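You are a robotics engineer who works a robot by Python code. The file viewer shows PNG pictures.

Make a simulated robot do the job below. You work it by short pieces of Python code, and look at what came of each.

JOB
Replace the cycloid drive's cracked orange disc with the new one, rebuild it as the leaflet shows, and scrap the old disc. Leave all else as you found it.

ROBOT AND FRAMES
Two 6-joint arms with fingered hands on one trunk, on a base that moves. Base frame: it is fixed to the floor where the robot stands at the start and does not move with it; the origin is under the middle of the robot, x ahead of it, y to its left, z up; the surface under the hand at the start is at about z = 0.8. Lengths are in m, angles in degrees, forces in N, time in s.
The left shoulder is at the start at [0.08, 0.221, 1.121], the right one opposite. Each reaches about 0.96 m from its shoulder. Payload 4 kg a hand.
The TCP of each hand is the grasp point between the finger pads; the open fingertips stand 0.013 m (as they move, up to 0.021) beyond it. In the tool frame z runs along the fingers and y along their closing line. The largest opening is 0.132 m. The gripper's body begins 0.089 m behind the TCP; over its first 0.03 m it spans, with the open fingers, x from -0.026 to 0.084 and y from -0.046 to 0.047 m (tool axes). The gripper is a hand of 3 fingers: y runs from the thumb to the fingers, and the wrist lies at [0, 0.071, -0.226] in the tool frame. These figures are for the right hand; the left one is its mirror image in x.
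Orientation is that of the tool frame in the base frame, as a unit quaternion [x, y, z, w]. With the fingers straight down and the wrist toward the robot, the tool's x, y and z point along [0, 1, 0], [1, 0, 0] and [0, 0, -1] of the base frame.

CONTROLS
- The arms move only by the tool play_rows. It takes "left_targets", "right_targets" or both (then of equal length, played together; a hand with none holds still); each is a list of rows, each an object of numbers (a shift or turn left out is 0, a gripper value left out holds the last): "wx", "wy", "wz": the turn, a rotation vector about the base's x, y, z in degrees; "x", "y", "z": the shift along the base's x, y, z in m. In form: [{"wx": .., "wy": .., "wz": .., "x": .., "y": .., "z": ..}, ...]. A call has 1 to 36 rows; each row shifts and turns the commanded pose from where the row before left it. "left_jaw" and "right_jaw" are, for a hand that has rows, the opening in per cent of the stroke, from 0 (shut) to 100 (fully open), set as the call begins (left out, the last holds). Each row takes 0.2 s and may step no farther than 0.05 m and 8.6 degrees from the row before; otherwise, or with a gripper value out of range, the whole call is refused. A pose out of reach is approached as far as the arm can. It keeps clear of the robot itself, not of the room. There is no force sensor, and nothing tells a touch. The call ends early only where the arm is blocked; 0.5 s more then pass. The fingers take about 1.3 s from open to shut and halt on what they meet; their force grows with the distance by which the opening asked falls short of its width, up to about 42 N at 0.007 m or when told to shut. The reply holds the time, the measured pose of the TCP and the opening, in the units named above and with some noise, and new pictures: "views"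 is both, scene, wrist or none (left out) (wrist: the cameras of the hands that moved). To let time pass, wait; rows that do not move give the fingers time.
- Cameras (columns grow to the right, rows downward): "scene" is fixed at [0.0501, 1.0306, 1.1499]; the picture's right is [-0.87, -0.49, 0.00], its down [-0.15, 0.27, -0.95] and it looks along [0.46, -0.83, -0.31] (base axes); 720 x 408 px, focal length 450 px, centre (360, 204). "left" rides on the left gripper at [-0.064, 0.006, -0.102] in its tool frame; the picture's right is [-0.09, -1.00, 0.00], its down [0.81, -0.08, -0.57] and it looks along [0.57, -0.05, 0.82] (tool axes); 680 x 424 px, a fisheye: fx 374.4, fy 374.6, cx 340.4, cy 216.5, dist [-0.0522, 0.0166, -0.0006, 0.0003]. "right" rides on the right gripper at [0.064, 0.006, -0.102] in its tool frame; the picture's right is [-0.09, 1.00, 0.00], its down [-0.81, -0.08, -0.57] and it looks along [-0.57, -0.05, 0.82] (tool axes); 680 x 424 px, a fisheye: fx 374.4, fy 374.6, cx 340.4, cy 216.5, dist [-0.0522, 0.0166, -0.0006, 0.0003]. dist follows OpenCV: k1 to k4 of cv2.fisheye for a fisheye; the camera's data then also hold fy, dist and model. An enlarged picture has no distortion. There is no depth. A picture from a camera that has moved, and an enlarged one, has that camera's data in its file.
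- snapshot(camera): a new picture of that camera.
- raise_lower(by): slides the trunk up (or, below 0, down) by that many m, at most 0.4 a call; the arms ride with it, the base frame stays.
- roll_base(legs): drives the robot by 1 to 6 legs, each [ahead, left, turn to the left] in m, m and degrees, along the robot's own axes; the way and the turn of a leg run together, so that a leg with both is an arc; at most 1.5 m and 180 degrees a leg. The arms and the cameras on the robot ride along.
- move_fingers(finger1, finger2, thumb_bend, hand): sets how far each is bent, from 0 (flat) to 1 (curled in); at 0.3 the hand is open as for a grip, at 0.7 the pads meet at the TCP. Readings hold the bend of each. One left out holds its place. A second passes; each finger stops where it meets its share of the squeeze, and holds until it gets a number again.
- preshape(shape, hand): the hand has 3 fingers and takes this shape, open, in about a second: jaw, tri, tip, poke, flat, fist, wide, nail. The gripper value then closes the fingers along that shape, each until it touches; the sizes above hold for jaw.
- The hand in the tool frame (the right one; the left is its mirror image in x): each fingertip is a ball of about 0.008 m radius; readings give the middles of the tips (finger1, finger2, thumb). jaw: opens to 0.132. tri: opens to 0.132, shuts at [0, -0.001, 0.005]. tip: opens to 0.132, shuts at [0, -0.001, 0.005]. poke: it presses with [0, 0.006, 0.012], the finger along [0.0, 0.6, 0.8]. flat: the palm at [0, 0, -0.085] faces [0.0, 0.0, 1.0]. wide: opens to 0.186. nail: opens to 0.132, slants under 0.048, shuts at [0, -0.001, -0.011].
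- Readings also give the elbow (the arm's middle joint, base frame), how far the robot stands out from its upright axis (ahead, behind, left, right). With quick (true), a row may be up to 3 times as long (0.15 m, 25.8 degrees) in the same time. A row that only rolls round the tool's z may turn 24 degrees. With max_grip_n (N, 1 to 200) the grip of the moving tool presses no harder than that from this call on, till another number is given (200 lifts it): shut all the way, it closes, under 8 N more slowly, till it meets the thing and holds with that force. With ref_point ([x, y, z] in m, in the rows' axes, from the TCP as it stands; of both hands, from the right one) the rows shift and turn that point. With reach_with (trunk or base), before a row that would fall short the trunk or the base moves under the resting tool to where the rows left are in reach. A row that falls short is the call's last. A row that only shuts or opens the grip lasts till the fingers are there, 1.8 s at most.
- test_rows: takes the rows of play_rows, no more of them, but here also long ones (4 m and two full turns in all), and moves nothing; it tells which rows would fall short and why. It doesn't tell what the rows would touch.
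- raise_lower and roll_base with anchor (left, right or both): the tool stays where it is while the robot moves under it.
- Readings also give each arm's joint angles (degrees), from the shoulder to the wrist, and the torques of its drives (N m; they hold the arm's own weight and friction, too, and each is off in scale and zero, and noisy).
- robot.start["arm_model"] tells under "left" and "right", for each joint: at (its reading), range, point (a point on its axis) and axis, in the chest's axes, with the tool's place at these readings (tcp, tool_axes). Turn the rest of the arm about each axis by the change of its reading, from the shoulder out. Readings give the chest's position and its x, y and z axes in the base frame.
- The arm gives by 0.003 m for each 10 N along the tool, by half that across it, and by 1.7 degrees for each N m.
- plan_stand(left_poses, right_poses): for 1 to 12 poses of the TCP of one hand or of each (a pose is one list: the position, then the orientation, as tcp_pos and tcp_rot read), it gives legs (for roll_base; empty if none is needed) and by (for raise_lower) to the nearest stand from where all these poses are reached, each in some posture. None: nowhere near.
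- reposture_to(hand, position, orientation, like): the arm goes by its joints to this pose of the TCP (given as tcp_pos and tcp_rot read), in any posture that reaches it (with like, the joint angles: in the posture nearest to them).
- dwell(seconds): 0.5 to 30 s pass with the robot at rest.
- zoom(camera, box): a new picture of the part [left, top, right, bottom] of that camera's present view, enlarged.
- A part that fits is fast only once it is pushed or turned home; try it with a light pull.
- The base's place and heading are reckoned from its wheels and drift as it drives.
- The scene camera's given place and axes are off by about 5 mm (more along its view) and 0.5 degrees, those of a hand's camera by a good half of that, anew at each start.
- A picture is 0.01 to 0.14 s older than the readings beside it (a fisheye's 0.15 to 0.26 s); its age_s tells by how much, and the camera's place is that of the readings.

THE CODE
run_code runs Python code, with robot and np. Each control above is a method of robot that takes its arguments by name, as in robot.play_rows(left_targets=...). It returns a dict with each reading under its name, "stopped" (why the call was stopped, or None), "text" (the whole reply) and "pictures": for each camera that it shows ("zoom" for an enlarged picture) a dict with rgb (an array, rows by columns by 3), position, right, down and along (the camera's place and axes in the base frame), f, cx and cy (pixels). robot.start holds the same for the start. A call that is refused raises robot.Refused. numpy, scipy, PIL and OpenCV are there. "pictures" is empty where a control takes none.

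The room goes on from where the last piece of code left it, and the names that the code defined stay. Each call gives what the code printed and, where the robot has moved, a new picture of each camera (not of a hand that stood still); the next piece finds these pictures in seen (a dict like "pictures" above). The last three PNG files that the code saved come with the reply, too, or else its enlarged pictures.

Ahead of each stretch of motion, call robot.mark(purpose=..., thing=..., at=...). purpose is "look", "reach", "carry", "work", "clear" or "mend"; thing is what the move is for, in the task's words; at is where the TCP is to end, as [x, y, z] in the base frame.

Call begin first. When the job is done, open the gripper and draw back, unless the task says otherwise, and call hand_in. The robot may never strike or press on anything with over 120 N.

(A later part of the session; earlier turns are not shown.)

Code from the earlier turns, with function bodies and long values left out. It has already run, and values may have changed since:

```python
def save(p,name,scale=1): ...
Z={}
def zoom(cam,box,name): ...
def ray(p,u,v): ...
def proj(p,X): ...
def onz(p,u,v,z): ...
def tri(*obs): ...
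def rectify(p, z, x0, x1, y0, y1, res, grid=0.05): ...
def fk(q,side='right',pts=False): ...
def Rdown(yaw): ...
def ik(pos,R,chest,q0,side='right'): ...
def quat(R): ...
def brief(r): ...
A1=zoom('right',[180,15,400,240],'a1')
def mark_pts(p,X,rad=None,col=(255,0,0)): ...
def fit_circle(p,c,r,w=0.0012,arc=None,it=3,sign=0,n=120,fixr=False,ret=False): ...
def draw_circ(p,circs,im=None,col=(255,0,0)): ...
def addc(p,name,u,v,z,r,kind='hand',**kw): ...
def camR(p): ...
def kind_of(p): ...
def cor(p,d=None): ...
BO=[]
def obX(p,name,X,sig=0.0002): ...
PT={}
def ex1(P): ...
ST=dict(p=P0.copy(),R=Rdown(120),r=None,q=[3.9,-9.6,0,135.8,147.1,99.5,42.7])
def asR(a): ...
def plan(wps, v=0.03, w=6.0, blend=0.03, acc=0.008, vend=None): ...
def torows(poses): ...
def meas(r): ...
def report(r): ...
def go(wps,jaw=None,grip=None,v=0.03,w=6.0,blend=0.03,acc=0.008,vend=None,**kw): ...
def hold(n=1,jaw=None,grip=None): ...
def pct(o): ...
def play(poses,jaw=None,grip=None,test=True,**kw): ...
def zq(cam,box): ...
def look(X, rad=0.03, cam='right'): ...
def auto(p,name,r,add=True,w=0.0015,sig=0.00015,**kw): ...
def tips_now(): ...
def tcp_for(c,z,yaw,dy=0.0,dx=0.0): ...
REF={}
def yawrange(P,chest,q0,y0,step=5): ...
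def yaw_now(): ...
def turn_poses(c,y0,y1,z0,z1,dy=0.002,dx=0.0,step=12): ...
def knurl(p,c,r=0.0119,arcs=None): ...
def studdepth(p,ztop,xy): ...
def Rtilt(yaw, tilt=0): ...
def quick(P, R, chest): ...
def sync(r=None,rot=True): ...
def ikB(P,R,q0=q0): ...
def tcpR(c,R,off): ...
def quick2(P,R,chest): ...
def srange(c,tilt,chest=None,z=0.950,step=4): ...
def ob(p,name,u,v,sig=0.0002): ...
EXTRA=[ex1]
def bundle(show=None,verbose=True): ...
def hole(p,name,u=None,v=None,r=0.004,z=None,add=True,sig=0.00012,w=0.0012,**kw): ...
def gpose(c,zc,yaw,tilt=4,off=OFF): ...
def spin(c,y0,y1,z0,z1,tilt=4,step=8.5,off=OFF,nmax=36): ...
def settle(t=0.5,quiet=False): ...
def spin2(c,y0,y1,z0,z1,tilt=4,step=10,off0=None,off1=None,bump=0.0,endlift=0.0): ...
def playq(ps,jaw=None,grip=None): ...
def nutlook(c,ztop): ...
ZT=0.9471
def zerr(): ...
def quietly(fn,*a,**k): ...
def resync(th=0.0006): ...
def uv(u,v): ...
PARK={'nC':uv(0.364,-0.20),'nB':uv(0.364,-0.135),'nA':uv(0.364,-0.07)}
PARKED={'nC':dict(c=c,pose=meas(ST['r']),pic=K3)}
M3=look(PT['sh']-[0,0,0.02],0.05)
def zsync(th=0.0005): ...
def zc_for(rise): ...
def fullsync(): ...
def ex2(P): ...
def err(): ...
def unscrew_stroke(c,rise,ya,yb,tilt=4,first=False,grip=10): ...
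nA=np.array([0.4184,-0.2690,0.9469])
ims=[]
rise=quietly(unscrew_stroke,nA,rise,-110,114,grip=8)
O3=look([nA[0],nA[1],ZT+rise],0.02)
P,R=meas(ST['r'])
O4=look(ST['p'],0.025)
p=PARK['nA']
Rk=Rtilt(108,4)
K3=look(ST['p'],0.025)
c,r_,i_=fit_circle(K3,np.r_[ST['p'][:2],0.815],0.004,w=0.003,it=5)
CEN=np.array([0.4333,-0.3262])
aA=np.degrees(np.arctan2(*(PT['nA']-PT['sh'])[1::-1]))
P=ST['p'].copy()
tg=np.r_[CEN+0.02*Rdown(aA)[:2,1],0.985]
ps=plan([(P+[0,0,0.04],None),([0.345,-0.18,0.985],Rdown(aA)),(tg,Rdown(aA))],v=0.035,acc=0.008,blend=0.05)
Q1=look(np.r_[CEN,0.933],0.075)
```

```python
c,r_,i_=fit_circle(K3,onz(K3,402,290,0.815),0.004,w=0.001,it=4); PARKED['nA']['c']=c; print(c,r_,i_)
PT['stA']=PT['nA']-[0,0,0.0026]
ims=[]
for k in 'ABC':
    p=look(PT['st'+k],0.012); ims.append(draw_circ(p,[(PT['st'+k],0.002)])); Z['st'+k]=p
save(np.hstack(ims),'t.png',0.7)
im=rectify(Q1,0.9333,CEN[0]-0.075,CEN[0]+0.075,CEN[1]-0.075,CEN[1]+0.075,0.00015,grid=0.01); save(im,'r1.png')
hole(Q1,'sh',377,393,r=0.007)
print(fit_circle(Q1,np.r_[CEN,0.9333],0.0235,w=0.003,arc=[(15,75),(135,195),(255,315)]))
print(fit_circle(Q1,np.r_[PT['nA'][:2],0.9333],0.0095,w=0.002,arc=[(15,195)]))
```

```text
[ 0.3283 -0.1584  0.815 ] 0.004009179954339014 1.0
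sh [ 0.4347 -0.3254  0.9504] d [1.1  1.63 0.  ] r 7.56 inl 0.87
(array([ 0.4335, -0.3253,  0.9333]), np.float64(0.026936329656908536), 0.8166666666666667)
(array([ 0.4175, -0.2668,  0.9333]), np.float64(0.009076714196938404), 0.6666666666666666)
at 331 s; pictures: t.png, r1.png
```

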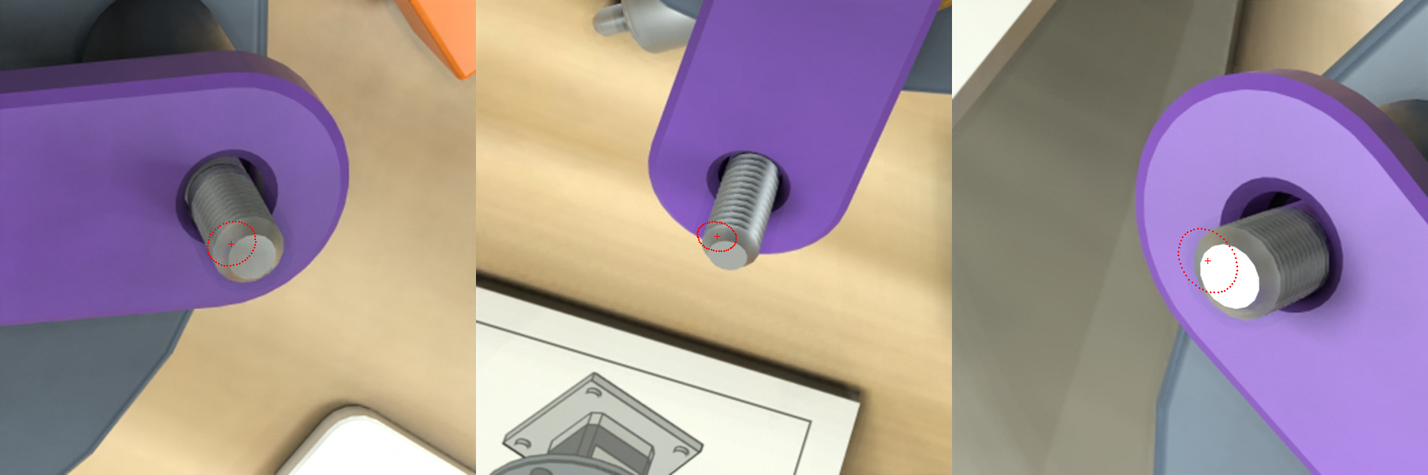

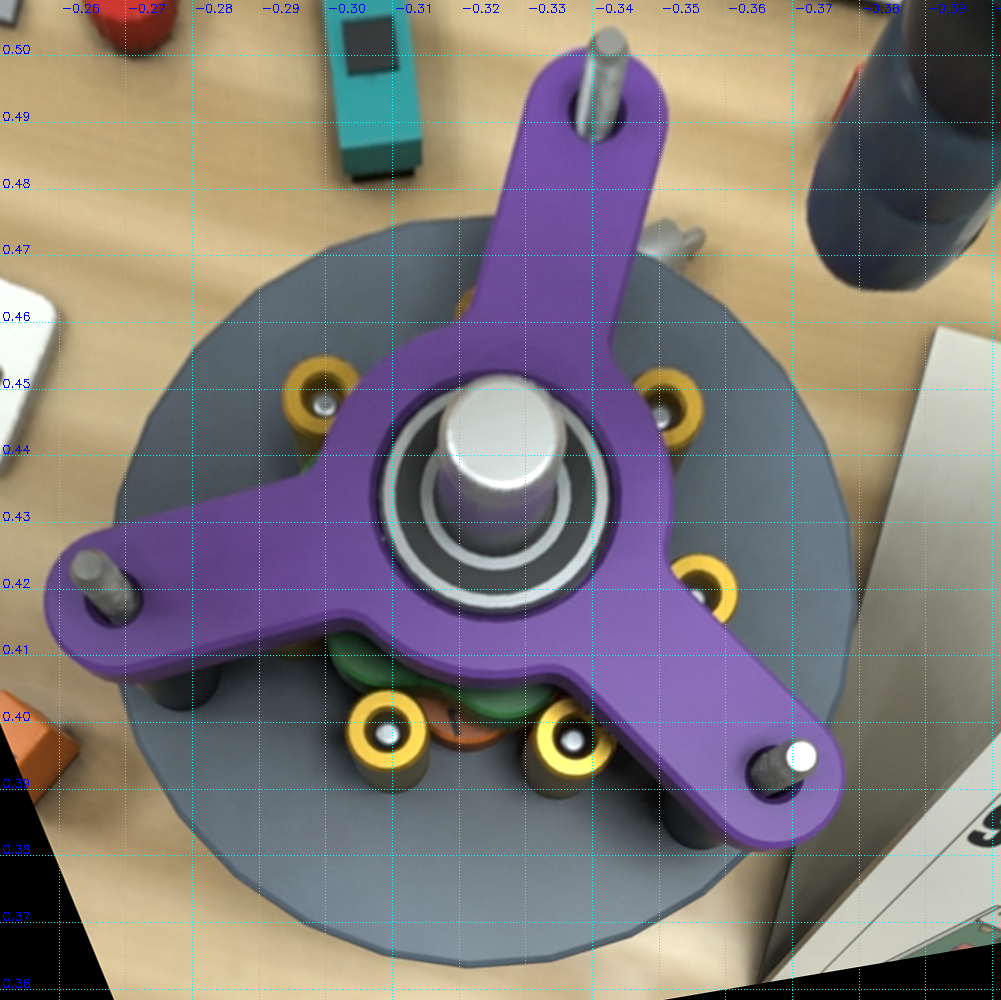

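```python
for k,(u,v) in dict(A=(360,367),B=(360,363),C=(397,394)).items(): hole(Z['st'+k],'st'+k,u,v,r=0.002,w=0.0004)
bundle(show=['nA','nB','nC','sh','stA','stB','stC'])
CEN=((PT['nA']+PT['nB']+PT['nC'])/3)[:2]; print(CEN)
aA=np.degrees(np.arctan2(*(PT['nA'][:2]-CEN)[::-1])); print(aA)
ST['p']=ST['p']+0.8*err()
tg=np.r_[CEN+0.0188*Rdown(aA)[:2,1],0.9372]
go([(tg,Rdown(aA))],v=0.015,acc=0.004,vend=0.003); settle()
Q2=look(np.r_[CEN+0.015*Rdown(aA)[:2,1],0.933],0.08); save(draw_circ(Q2,[(PT['st'+k],0.002) for k in 'ABC'],mark_pts(Q2,tips_now(),0.008)),'q1.png'); save(look(np.r_[CEN,0.94],0.04,'scene'),'q2.png')
```

```text
stA [ 0.4195 -0.2678  0.9441] d [0.98 2.16 0.  ] r 2.11 inl 0.86
stB [ 0.4931 -0.3408  0.9435] d [2.44 1.19 0.  ] r 2.02 inl 0.92
stC [ 0.3928 -0.3674  0.9441] d [0.77 1.43 0.  ] r 2.02 inl 1.0
hand mm [ 0.05 -0.13  2.1 ] deg [-0.001  0.085 -0.201] sd [0.25 0.4  0.56] [0.08 0.08 0.08] ep {0: array([-1.9,  0.1,  0.3, -2.8]), 1: array([-0.5, -0.7,  0.2,  1.4])}
nA [ 0.4184 -0.2689  0.9474] sd [0.25 0.27 0.65] res [0.35 0.08 0.34 0.08 0.08 0.1  0.06 0.04]
nB [ 0.4905 -0.341   0.9472] sd [0.34 0.34 0.68] res [0.14 0.24 0.39 0.14 0.14 0.06 0.05]
nC [ 0.392  -0.3675  0.9475] sd [0.33 0.33 0.65] res [0.12 0.36 0.14 0.3  0.06 0.05]
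sh [ 0.4335 -0.3258  0.9509] sd [0.28 0.29 0.65] res [0.27 0.22 0.34 0.26 0.15 0.16 0.13 0.07]
stA [ 0.4184 -0.2688  0.9448] sd [0.27 0.3  0.66] res [0.02]
stB [ 0.4906 -0.341   0.9447] sd [0.37 0.34 0.68] res [0.07]
stC [ 0.392  -0.3675  0.945 ] sd [0.32 0.34 0.66] res [0.1  0.17 0.1 ]
view noise rms mm 0.19
[ 0.4337 -0.3258]
104.98779929441596
t 333.4 stop None pos [ 0.4283 -0.3071  0.9365] err mm [-0.5  0.5 -0.7] rot err [ 0.03 -0.23 -0.28] open 0.1013 bend [0.39, 0.39, 0.39] 
   q [47.0, 17.6, 0.0, 65.9, -23.2, -49.3, -142.0] tq [0.01, 12.54, 1.4, 8.21, -0.24, 0.67, 0.15] chz 1.5853 
   tips [[0.0119, 0.0588, 0.0046], [-0.012, 0.0592, 0.0048], [0.0006, -0.0602, 0.0048]]
t 333.9 stop None pos [ 0.4282 -0.307   0.9365] err mm [-0.6  0.6 -0.7] rot err [ 0.03 -0.23 -0.28] open 0.1013 bend [0.39, 0.39, 0.39] 
   q [47.0, 17.5, 0.0, 65.9, -23.2, -49.2, -142.0] tq [0.17, 12.49, 1.83, 8.01, -0.2, 0.57, 0.08] chz 1.5853 
   tips [[0.0119, 0.0588, 0.0046], [-0.012, 0.0592, 0.0048], [0.0006, -0.0602, 0.0048]]
at 334 s; pictures: scene, right, q1.png, q2.png
```

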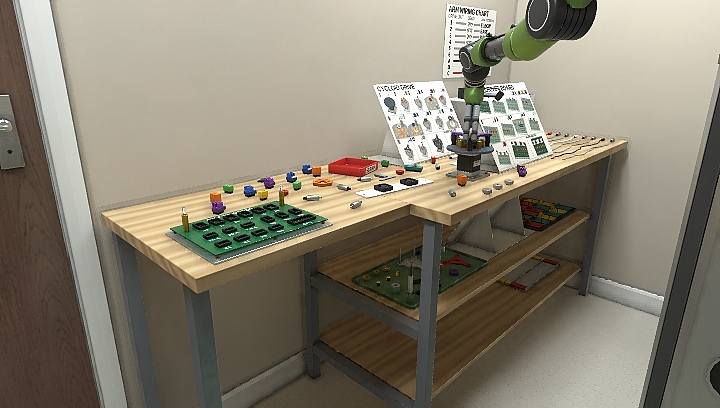

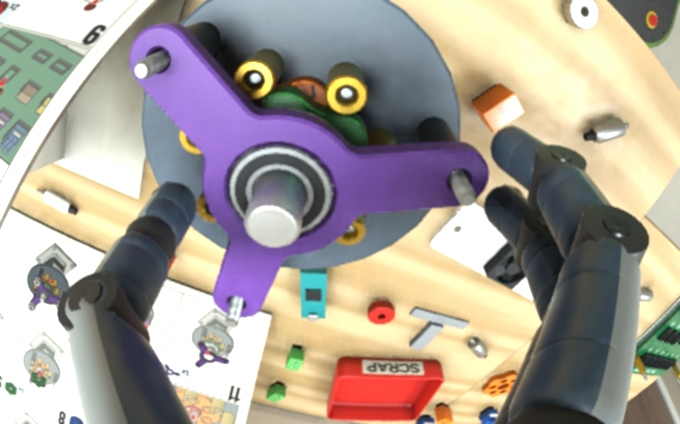

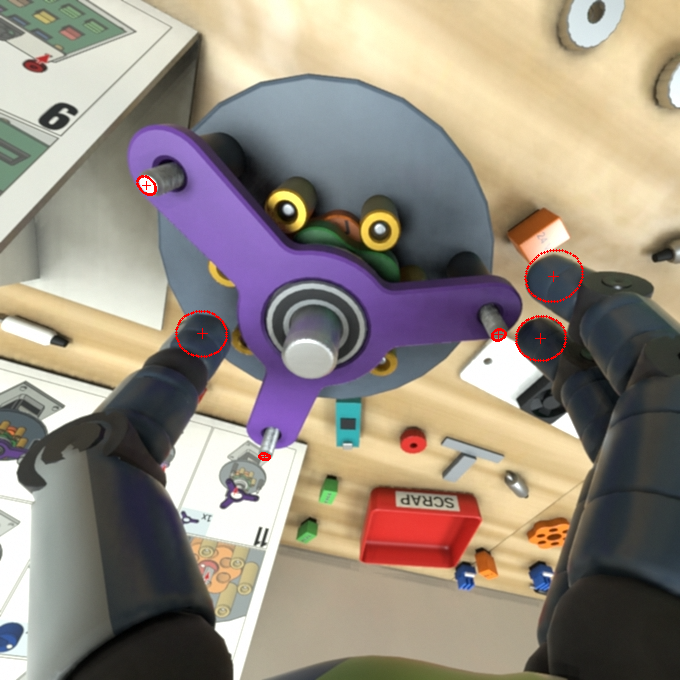

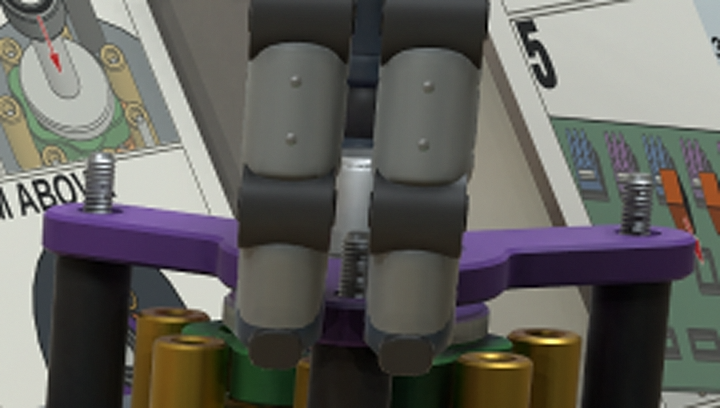

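```python
hold(1,jaw=0,grip=10); settle()
Q3=look(np.r_[CEN+0.015*Rdown(aA)[:2,1],0.933],0.08); REF['spider']=dict(pose=meas(ST['r']),pic=Q3,r=ST['r'])
robot.mark(purpose='carry',thing='purple cover',at=[0.475,-0.01,0.815])
go([(ST['p']+[0,0,0.015],None)],v=0.004,acc=0.002); settle()
Q4=look(np.r_[CEN+0.015*Rdown(aA)[:2,1],0.948],0.08)
save(np.hstack([Q3['rgb'],Q4['rgb']]),'q1.png'); save(look(np.r_[CEN,0.94],0.04,'scene'),'q2.png',1.5)
```

```text
t 335.1 stop None pos [ 0.4284 -0.3071  0.9365] err mm [-0.4  0.5 -0.7] rot err [ 0.03 -0.23 -0.28] open 0.0876 bend [0.43, 0.44, 0.44] 
   q [47.0, 17.6, 0.0, 65.9, -23.2, -49.2, -142.1] tq [0.41, 12.83, 1.34, 7.7, -0.14, 0.5, 0.0] chz 1.5853 
   tips [[0.0127, 0.0534, 0.0044], [-0.0122, 0.05, 0.0044], [0.0003, -0.0527, 0.0036]]
t 335.6 stop None pos [ 0.4284 -0.3071  0.9364] err mm [-0.4  0.5 -0.8] rot err [ 0.03 -0.23 -0.28] open 0.0863 bend [0.43, 0.44, 0.44] 
   q [47.0, 17.5, 0.0, 65.9, -23.1, -49.2, -142.1] tq [0.37, 12.16, 1.63, 8.23, -0.25, 0.46, 0.07] chz 1.5853 
   tips [[0.0127, 0.0534, 0.0044], [-0.0122, 0.05, 0.0044], [0.0002, -0.0516, 0.0039]]
t 337.3 stop None pos [ 0.4297 -0.306   0.9507] err mm [ 0.9  1.6 -1.5] rot err [ 0.03 -0.23 -0.28] open 0.086 bend [0.43, 0.45, 0.44] 
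   q [46.9, 17.1, 0.0, 69.1, -22.3, -51.8, -143.3] tq [0.42, 12.34, 1.33, 8.49, -0.17, 0.51, 0.09] chz 1.5853 
   tips [[0.0127, 0.0534, 0.0044], [-0.0122, 0.05, 0.0044], [0.001, -0.0531, 0.0041]]
t 337.8 stop None pos [ 0.4295 -0.3062  0.9505] err mm [ 0.7  1.4 -1.7] rot err [ 0.03 -0.23 -0.28] open 0.086 bend [0.43, 0.45, 0.44] 
   q [46.9, 17.1, 0.0, 69.1, -22.4, -51.8, -143.3] tq [0.17, 13.08, 1.76, 8.0, -0.3, 0.62, 0.07] chz 1.5853 
   tips [[0.0127, 0.0534, 0.0044], [-0.0122, 0.05, 0.0044], [0.001, -0.0531, 0.0041]]
at 338 s; pictures: scene, right, q1.png, q2.png
```

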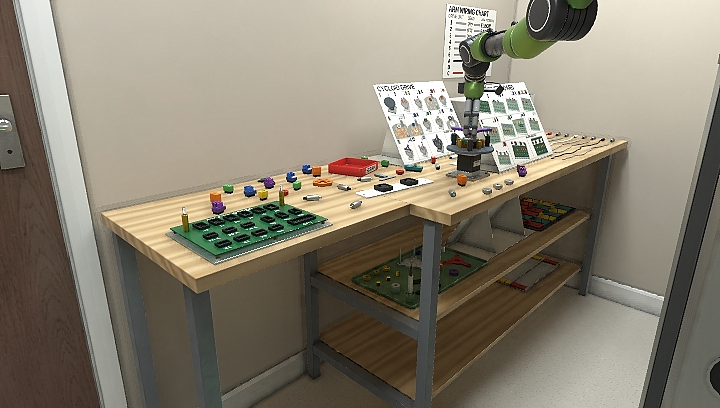

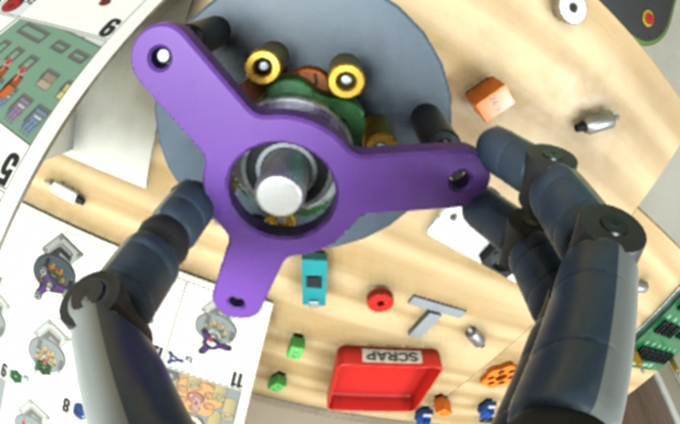

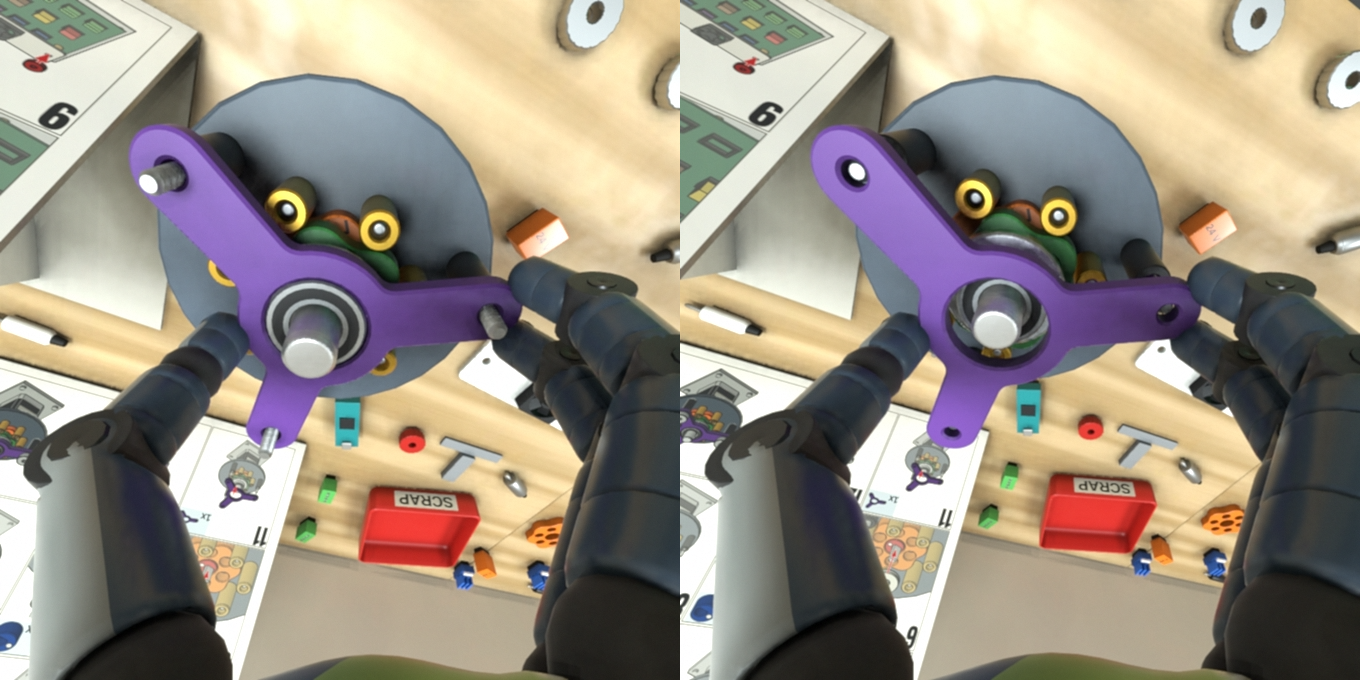

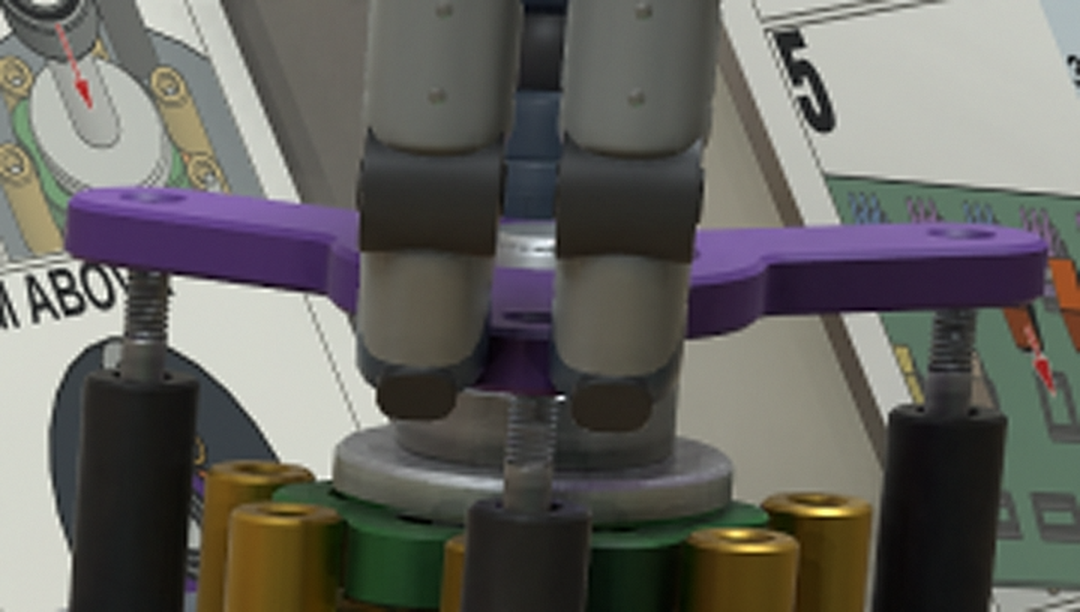

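```python
zsync(); P=ST['p'].copy()
tg=np.r_[np.array([0.480,-0.028])+0.0188*Rdown(aA)[:2,1],0.8146]
go([(P+[0,0,0.032],None),([tg[0]-0.01,tg[1]-0.06,0.975],None),(tg+[0,0,0.05],None),(tg,None)],v=0.035,acc=0.006,vend=0.003,blend=0.02); settle()
Q5=look(tg,0.08); Q5s=look(tg,0.04,'scene')
save(Q5,'q1.png'); save(Q5s,'q2.png',1.5)
```

```text
t 342.5 stop None pos [ 0.4756 -0.009   0.8146] err mm [0.5 0.8 0. ] rot err [ 0.24 -0.08 -0.28] open 0.086 bend [0.43, 0.45, 0.44] 
   q [8.5, 7.4, 0.0, 57.8, -45.1, -56.2, -90.4] tq [-0.66, 8.67, 1.58, 6.74, -0.47, 0.25, 0.1] chz 1.5851 
   tips [[0.0127, 0.0534, 0.0044], [-0.0122, 0.05, 0.0044], [0.0, -0.0516, 0.004]]
t 343.0 stop None pos [ 0.4758 -0.0088  0.8147] err mm [0.7 1.  0.1] rot err [ 0.26 -0.2  -0.28] open 0.086 bend [0.43, 0.45, 0.44] 
   q [8.5, 7.4, 0.0, 57.9, -45.1, -56.2, -90.4] tq [-0.09, 8.14, 1.47, 7.22, -0.41, 0.13, 0.09] chz 1.5851 
   tips [[0.0127, 0.0534, 0.0044], [-0.0122, 0.05, 0.0044], [0.0, -0.0516, 0.004]]
at 343 s; pictures: scene, right, q1.png, q2.png
```

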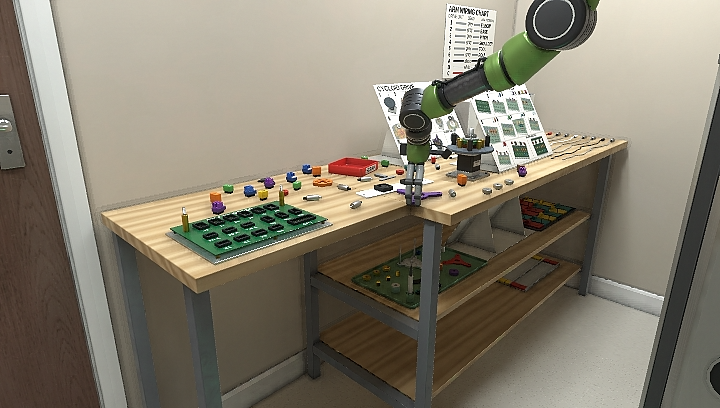

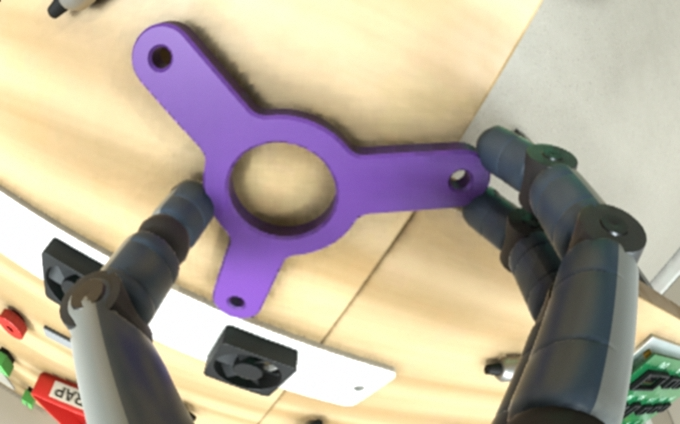

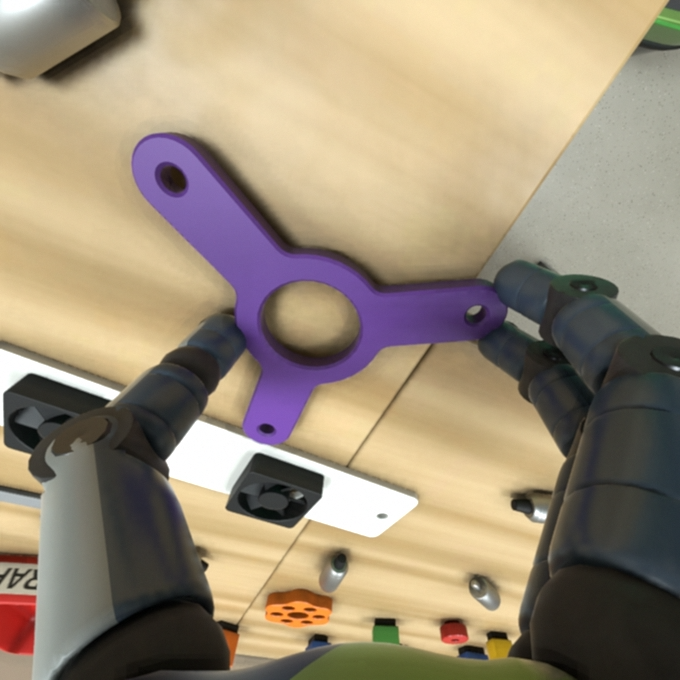

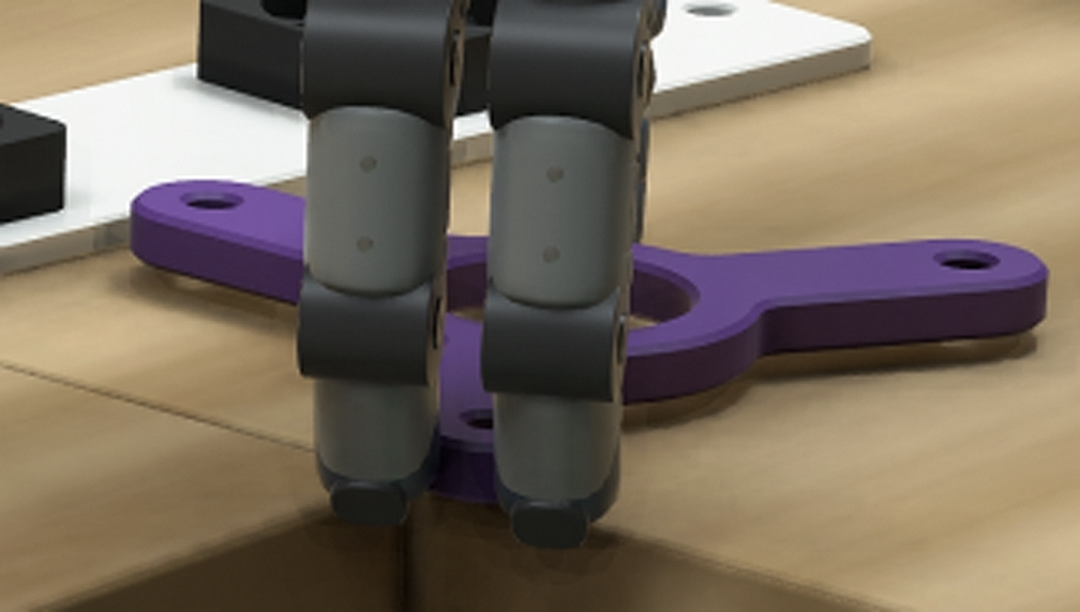

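```python
go([(ST['p']-[0,0,0.0013],None)],acc=0.002)
robot.mark(purpose='clear',thing='purple cover',at=ST['p'].tolist())
hold(1,jaw=pct(0.102)); settle()
Q6=look(tg,0.08); PARKED['spider']=dict(pose=meas(ST['r']),pic=Q6)
robot.mark(purpose='reach',thing='output flange with bearing',at=[CEN[0],CEN[1],0.949])
P=ST['p'].copy()
OFS=np.array([0,0.003,0.004])
ps=plan([(P+[0,0,0.05],None),([0.455,-0.15,0.985],Rtilt(105,3)),gpose(CEN,0.978,105,3,OFS)],v=0.035,acc=0.008,blend=0.05)
play(ps[:4]); play(ps[4:],jaw=pct(0.03)); settle()
U1=look(np.r_[CEN,0.925],0.05); save(U1,'q1.png'); save(look(np.r_[CEN,0.93],0.04,'scene'),'q2.png',1.5); save(Q6,'t.png')
```

```text
t 343.9 stop None pos [ 0.4754 -0.0105  0.8141] err mm [ 0.3 -0.7  0.8] rot err [ 0.26 -0.2  -0.28] open 0.086 bend [0.43, 0.45, 0.44] 
   q [8.7, 7.4, 0.0, 57.7, -45.1, -56.0, -90.4] tq [0.49, 8.19, 1.5, 6.99, -0.43, 0.22, 0.09] chz 1.5851 
   tips [[0.0127, 0.0534, 0.0044], [-0.0122, 0.05, 0.0044], [0.0, -0.0516, 0.004]]
t 345.0 stop None pos [ 0.4753 -0.0105  0.8142] err mm [ 0.2 -0.7  0.9] rot err [ 0.26 -0.2  -0.28] open 0.1003 bend [0.39, 0.39, 0.4] 
   q [8.6, 7.4, 0.0, 57.7, -45.1, -56.0, -90.4] tq [-0.3, 8.81, 1.66, 6.74, -0.4, 0.19, 0.04] chz 1.5851 
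   tips [[0.0114, 0.0585, 0.005], [-0.012, 0.0593, 0.0049], [0.0006, -0.0599, 0.0042]]
t 345.5 stop None pos [ 0.4753 -0.0105  0.8142] err mm [ 0.2 -0.7  0.9] rot err [ 0.26 -0.2  -0.28] open 0.1003 bend [0.39, 0.39, 0.4] 
   q [8.6, 7.4, 0.0, 57.7, -45.1, -56.0, -90.4] tq [0.18, 8.54, 1.36, 6.81, -0.4, 0.18, 0.06] chz 1.5851 
   tips [[0.0114, 0.0585, 0.005], [-0.012, 0.0593, 0.0049], [0.0006, -0.0599, 0.0042]]
t 346.8 stop None pos [ 0.4721 -0.0244  0.8759] err mm [-0.9  0.5 -0.2] rot err [ 0.13  0.09 -0.4 ] open 0.1003 bend [0.39, 0.39, 0.4] 
   q [11.1, 2.6, 0.0, 75.3, -39.5, -64.0, -102.5] tq [0.21, 7.11, 1.23, 7.59, -0.36, 0.24, -0.01] chz 1.5851 
   tips [[0.0114, 0.0585, 0.005], [-0.012, 0.0593, 0.0049], [0.0006, -0.0599, 0.0042]]
t 350.3 stop None pos [ 0.4369 -0.327   0.9823] err mm [2.4 1.9 0.5] rot err [-0.    0.07 -0.28] open 0.0294 bend [0.61, 0.61, 0.61] 
   q [48.5, 21.6, 0.0, 68.2, -18.5, -57.1, -147.9] tq [-0.33, 13.74, 1.25, 8.11, -0.25, 0.67, 0.15] chz 1.5858 
   tips [[0.0121, 0.0229, 0.0058], [-0.0119, 0.0231, 0.0059], [-0.0003, -0.0243, 0.0039]]
t 350.8 stop None pos [ 0.4368 -0.3268  0.9822] err mm [2.3 2.1 0.4] rot err [-0.    0.07 -0.28] open 0.0294 bend [0.61, 0.61, 0.61] 
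   q [48.5, 21.6, 0.0, 68.2, -18.6, -57.1, -147.9] tq [0.22, 13.73, 1.62, 8.4, -0.2, 0.59, 0.06] chz 1.5858 
   tips [[0.0121, 0.0229, 0.0058], [-0.0119, 0.0231, 0.0059], [-0.0003, -0.0243, 0.0039]]
at 351 s; pictures: scene, right, q1.png, q2.png, t.png
```

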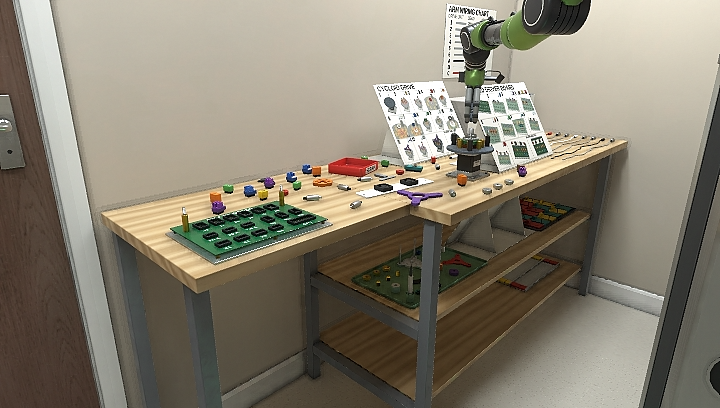

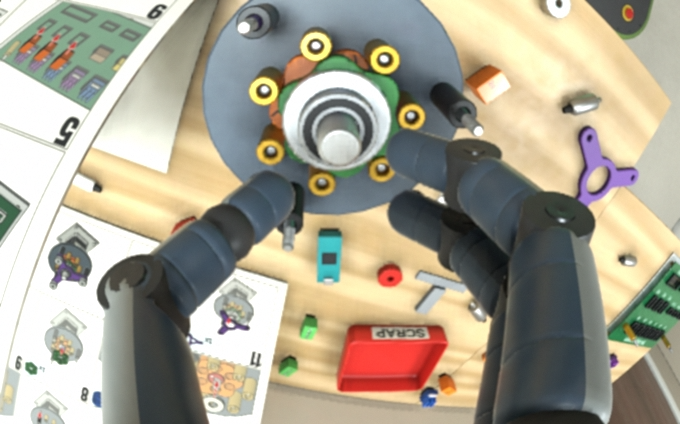

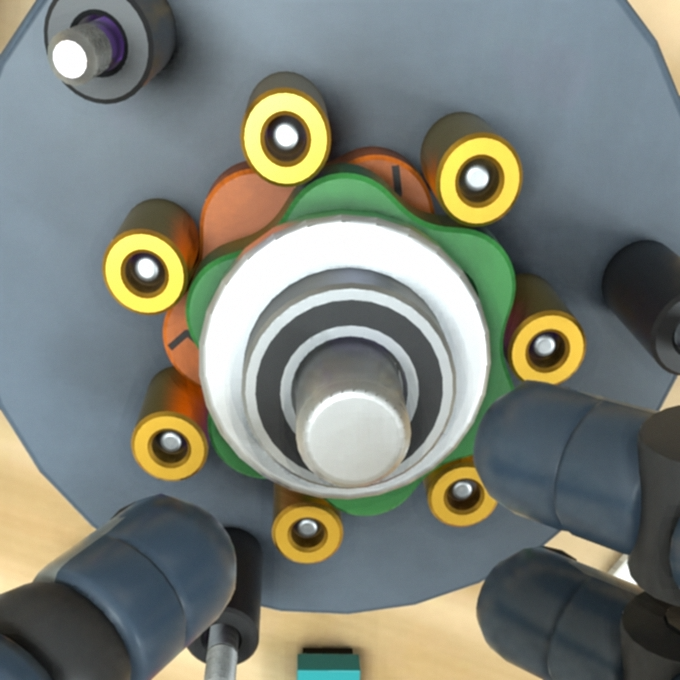

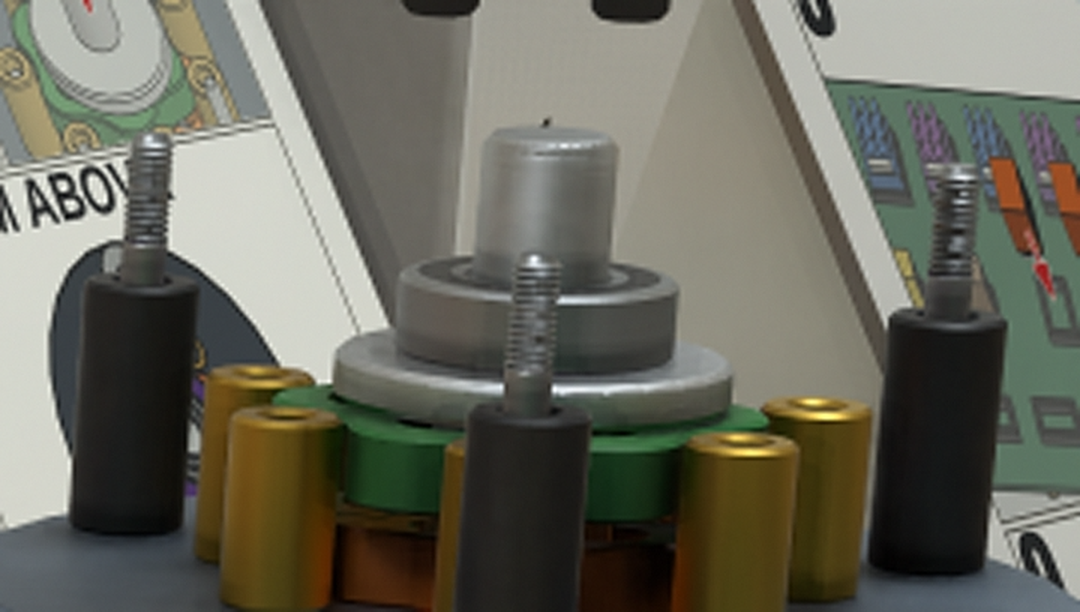

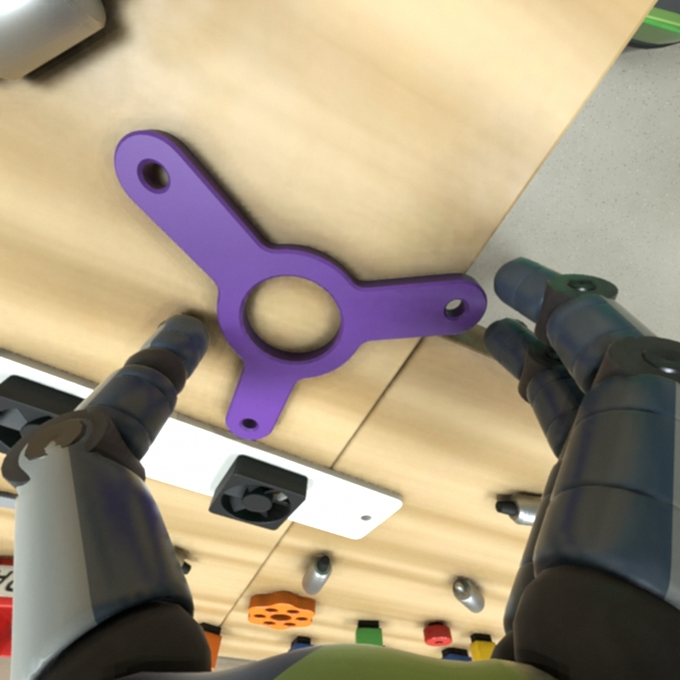

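```python
rol=[(286,137),(478,179),(546,347),(463,491),(307,531),(170,441),(146,270)]
cs=[]
for i,(u,v) in enumerate(rol):
    PT['r%d'%i]=onz(U1,u,v,0.916); cs.append(hole(U1,'r%d'%i,u,v,r=0.0038,w=0.0006,sign=1))
for i,(u,v) in {0:(347,219),1:(461,243),3:(464,422)}.items(): hole(Q1,'r%d'%i,u,v,r=0.0038,w=0.0008,sign=1)
for i,(u,v) in {0:(318,261),1:(440,322),6:(203,318)}.items():
    if i<2: hole(cor(A1),'r%d'%i,u,v,r=0.0038,w=0.0008,sign=1); BO[-1]['ep']=0
for i,(u,v) in {3:(566,257),1:(274,264)}.items(): hole(M3,'r%d'%i,u,v,r=0.0038,w=0.0008,sign=1); BO[-1]['ep']=1
hole(U1,'stC',69,59,r=0.002,w=0.0005); cs.append(hole(U1,'sh',354,440,r=0.007,w=0.0008))
def ex3(P):
    R=np.array([P['r%d'%i] for i in range(7)]); return list((R[:,2]-R[:,2].mean())/0.0001)
EXTRA.append(ex3)
bundle(show=['sh','stA','stB','stC']+['r%d'%i for i in range(7)])
Rr=np.array([PT['r%d'%i] for i in range(7)]); cc=Rr.mean(0); print('roller centre',cc,np.linalg.norm(Rr-cc,axis=1),np.degrees(np.arctan2(*(Rr-cc)[:,1::-1].T)))
for z,r0 in ((0.9333,0.0085),(0.9333,0.017),(0.9235,0.0235)): print(fit_circle(U1,np.r_[CEN,z],r0,w=0.0015))
print(fit_circle(U1,PT['r0'],0.0065,w=0.0008))
save(draw_circ(U1,cs),'t.png')
```

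```text
r0 [ 0.4001 -0.3397  0.916 ] d [ 0.29 -0.09  0.  ] r 3.91 inl 1.0
r1 [ 0.4013 -0.3085  0.916 ] d [0.29 0.29 0.  ] r 3.94 inl 1.0
r2 [ 0.4265 -0.2899  0.916 ] d [0.63 0.41 0.  ] r 3.95 inl 1.0
r3 [ 0.4562 -0.2982  0.916 ] d [0.55 0.14 0.  ] r 3.41 inl 0.78
r4 [ 0.4687 -0.3267  0.916 ] d [0.19 0.09 0.  ] r 3.39 inl 0.82
r5 [ 0.4541 -0.3542  0.916 ] d [0.88 0.02 0.  ] r 3.42 inl 0.78
r6 [ 0.4239 -0.3601  0.916 ] d [ 0.66 -0.25  0.  ] r 3.91 inl 1.0
r0 [ 0.4017 -0.3399  0.916 ] d [ 1.85 -0.27  0.  ] r 3.9 inl 1.0
r1 [ 0.4028 -0.3084  0.916 ] d [1.82 0.3  0.  ] r 3.89 inl 1.0
r3 [ 0.4587 -0.2978  0.916 ] d [3.07 0.57 0.  ] r 3.91 inl 0.83
r0 [ 0.403  -0.3406  0.916 ] d [ 3.12 -0.94  0.  ] r 3.93 inl 1.0
r1 [ 0.404  -0.3092  0.916 ] d [ 2.97 -0.43  0.  ] r 3.92 inl 1.0
r3 [ 0.4568 -0.2978  0.916 ] d [1.17 0.58 0.  ] r 3.91 inl 1.0
r1 [ 0.401  -0.3083  0.916 ] d [-0.06  0.43  0.  ] r 3.91 inl 1.0
stC [ 0.3912 -0.3669  0.945 ] d [-0.76  0.64  0.  ] r 2.03 inl 1.0
sh [ 0.4326 -0.3253  0.9509] d [-0.93  0.44  0.  ] r 7.3 inl 0.72
hand mm [-0.04 -0.14  2.08] deg [-0.028  0.1   -0.186] sd [0.24 0.4  0.56] [0.08 0.08 0.08] ep {0: array([-2.1,  0.2,  0.1, -3.9]), 1: array([-0.7, -0.6, -0. ,  0.3])}
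r0 [ 0.4005 -0.3401  0.9172] sd [0.28 0.28 0.69] res [0.07 0.06 0.05]
r1 [ 0.4016 -0.309   0.9172] sd [0.26 0.26 0.68] res [0.09 0.06 0.04 0.07]
r2 [ 0.4268 -0.2904  0.9172] sd [0.3  0.31 0.69] res [0.]
r3 [ 0.4566 -0.2985  0.9171] sd [0.29 0.28 0.68] res [0.19 0.1  0.07]
r4 [ 0.4689 -0.3271  0.9172] sd [0.36 0.31 0.69] res [0.]
r5 [ 0.4543 -0.3545  0.9172] sd [0.35 0.32 0.69] res [0.]
r6 [ 0.4242 -0.3604  0.9172] sd [0.32 0.31 0.69] res [0.]
sh [ 0.4333 -0.3256  0.9508] sd [0.25 0.26 0.64] res [0.21 0.32 0.26 0.16 0.13 0.11 0.09 0.06]
stA [ 0.4183 -0.2687  0.9447] sd [0.26 0.28 0.65] res [0.01]
stB [ 0.4903 -0.3409  0.9446] sd [0.35 0.31 0.67] res [0.07]
stC [ 0.3918 -0.3673  0.9449] sd [0.29 0.3  0.65] res [0.08 0.21 0.06 0.04]
view noise rms mm 0.22
roller centre [ 0.4333 -0.3257  0.9172] [0.0358 0.0358 0.0359 0.0358 0.0356 0.0356 0.0359] [-156.253   152.1231  100.3529   49.329    -2.2024  -53.8233 -104.6699]
(array([ 0.4327, -0.3252,  0.9333]), np.float64(0.00935536394141266), 1.0)
(array([ 0.4334, -0.3262,  0.9333]), np.float64(0.016086681664123605), 0.65)
(array([ 0.4329, -0.3255,  0.9235]), np.float64(0.024095208605730424), 0.7833333333333333)
(array([ 0.4   , -0.3397,  0.9172]), np.float64(0.0063259864415369325), 1.0)
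at 351 s; pictures: t.png
```

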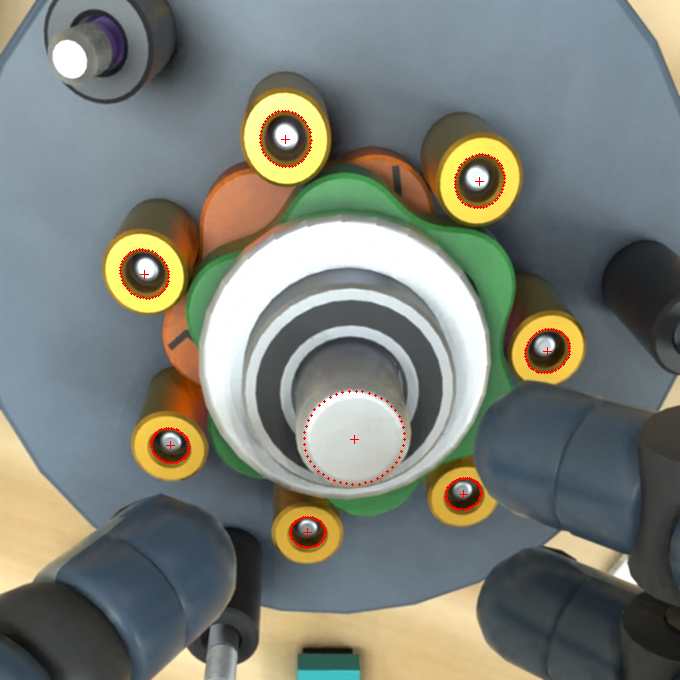

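```python
CEN=np.array([0.4333,-0.3257])
ST['p']=ST['p']+0.85*err()
go([gpose(CEN,0.9447,105,3,OFS)],v=0.012,acc=0.004,vend=0.003); settle()
U2=look(np.r_[CEN,0.94],0.04); c=hole(U2,'sh',r=0.007,w=0.0015); P,R=meas(ST['r']); print('in tool',R.T@(c[0]-P))
save(draw_circ(U2,[c],mark_pts(U2,tips_now(),0.008)),'q1.png'); save(look(np.r_[CEN,0.93],0.04,'scene'),'q2.png',1.5)
```

```text
t 352.3 stop None pos [ 0.4333 -0.3305  0.9494] err mm [-0.8 -1.7  0.9] rot err [-0.    0.07 -0.28] open 0.0294 bend [0.61, 0.61, 0.61] 
   q [48.9, 22.7, 0.0, 61.0, -19.8, -51.2, -145.8] tq [0.35, 14.73, 1.25, 7.56, -0.15, 0.64, 0.01] chz 1.5858 
   tips [[0.0121, 0.0229, 0.0058], [-0.0119, 0.0231, 0.0059], [-0.0003, -0.0243, 0.0039]]
t 352.8 stop None pos [ 0.4331 -0.3305  0.9494] err mm [-1.  -1.7  0.9] rot err [-0.    0.07 -0.28] open 0.0294 bend [0.61, 0.61, 0.61] 
   q [48.9, 22.6, 0.0, 61.0, -19.8, -51.2, -145.8] tq [-0.03, 13.91, 1.42, 8.18, -0.21, 0.6, 0.06] chz 1.5858 
   tips [[0.0121, 0.0229, 0.0058], [-0.0119, 0.0231, 0.0059], [-0.0003, -0.0243, 0.0039]]
sh [ 0.4338 -0.3258  0.9508] d [ 0.48 -0.13  0.  ] r 7.48 inl 0.79
in tool [-0.0019  0.0045 -0.0011]
at 353 s; pictures: scene, right, q1.png, q2.png
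```

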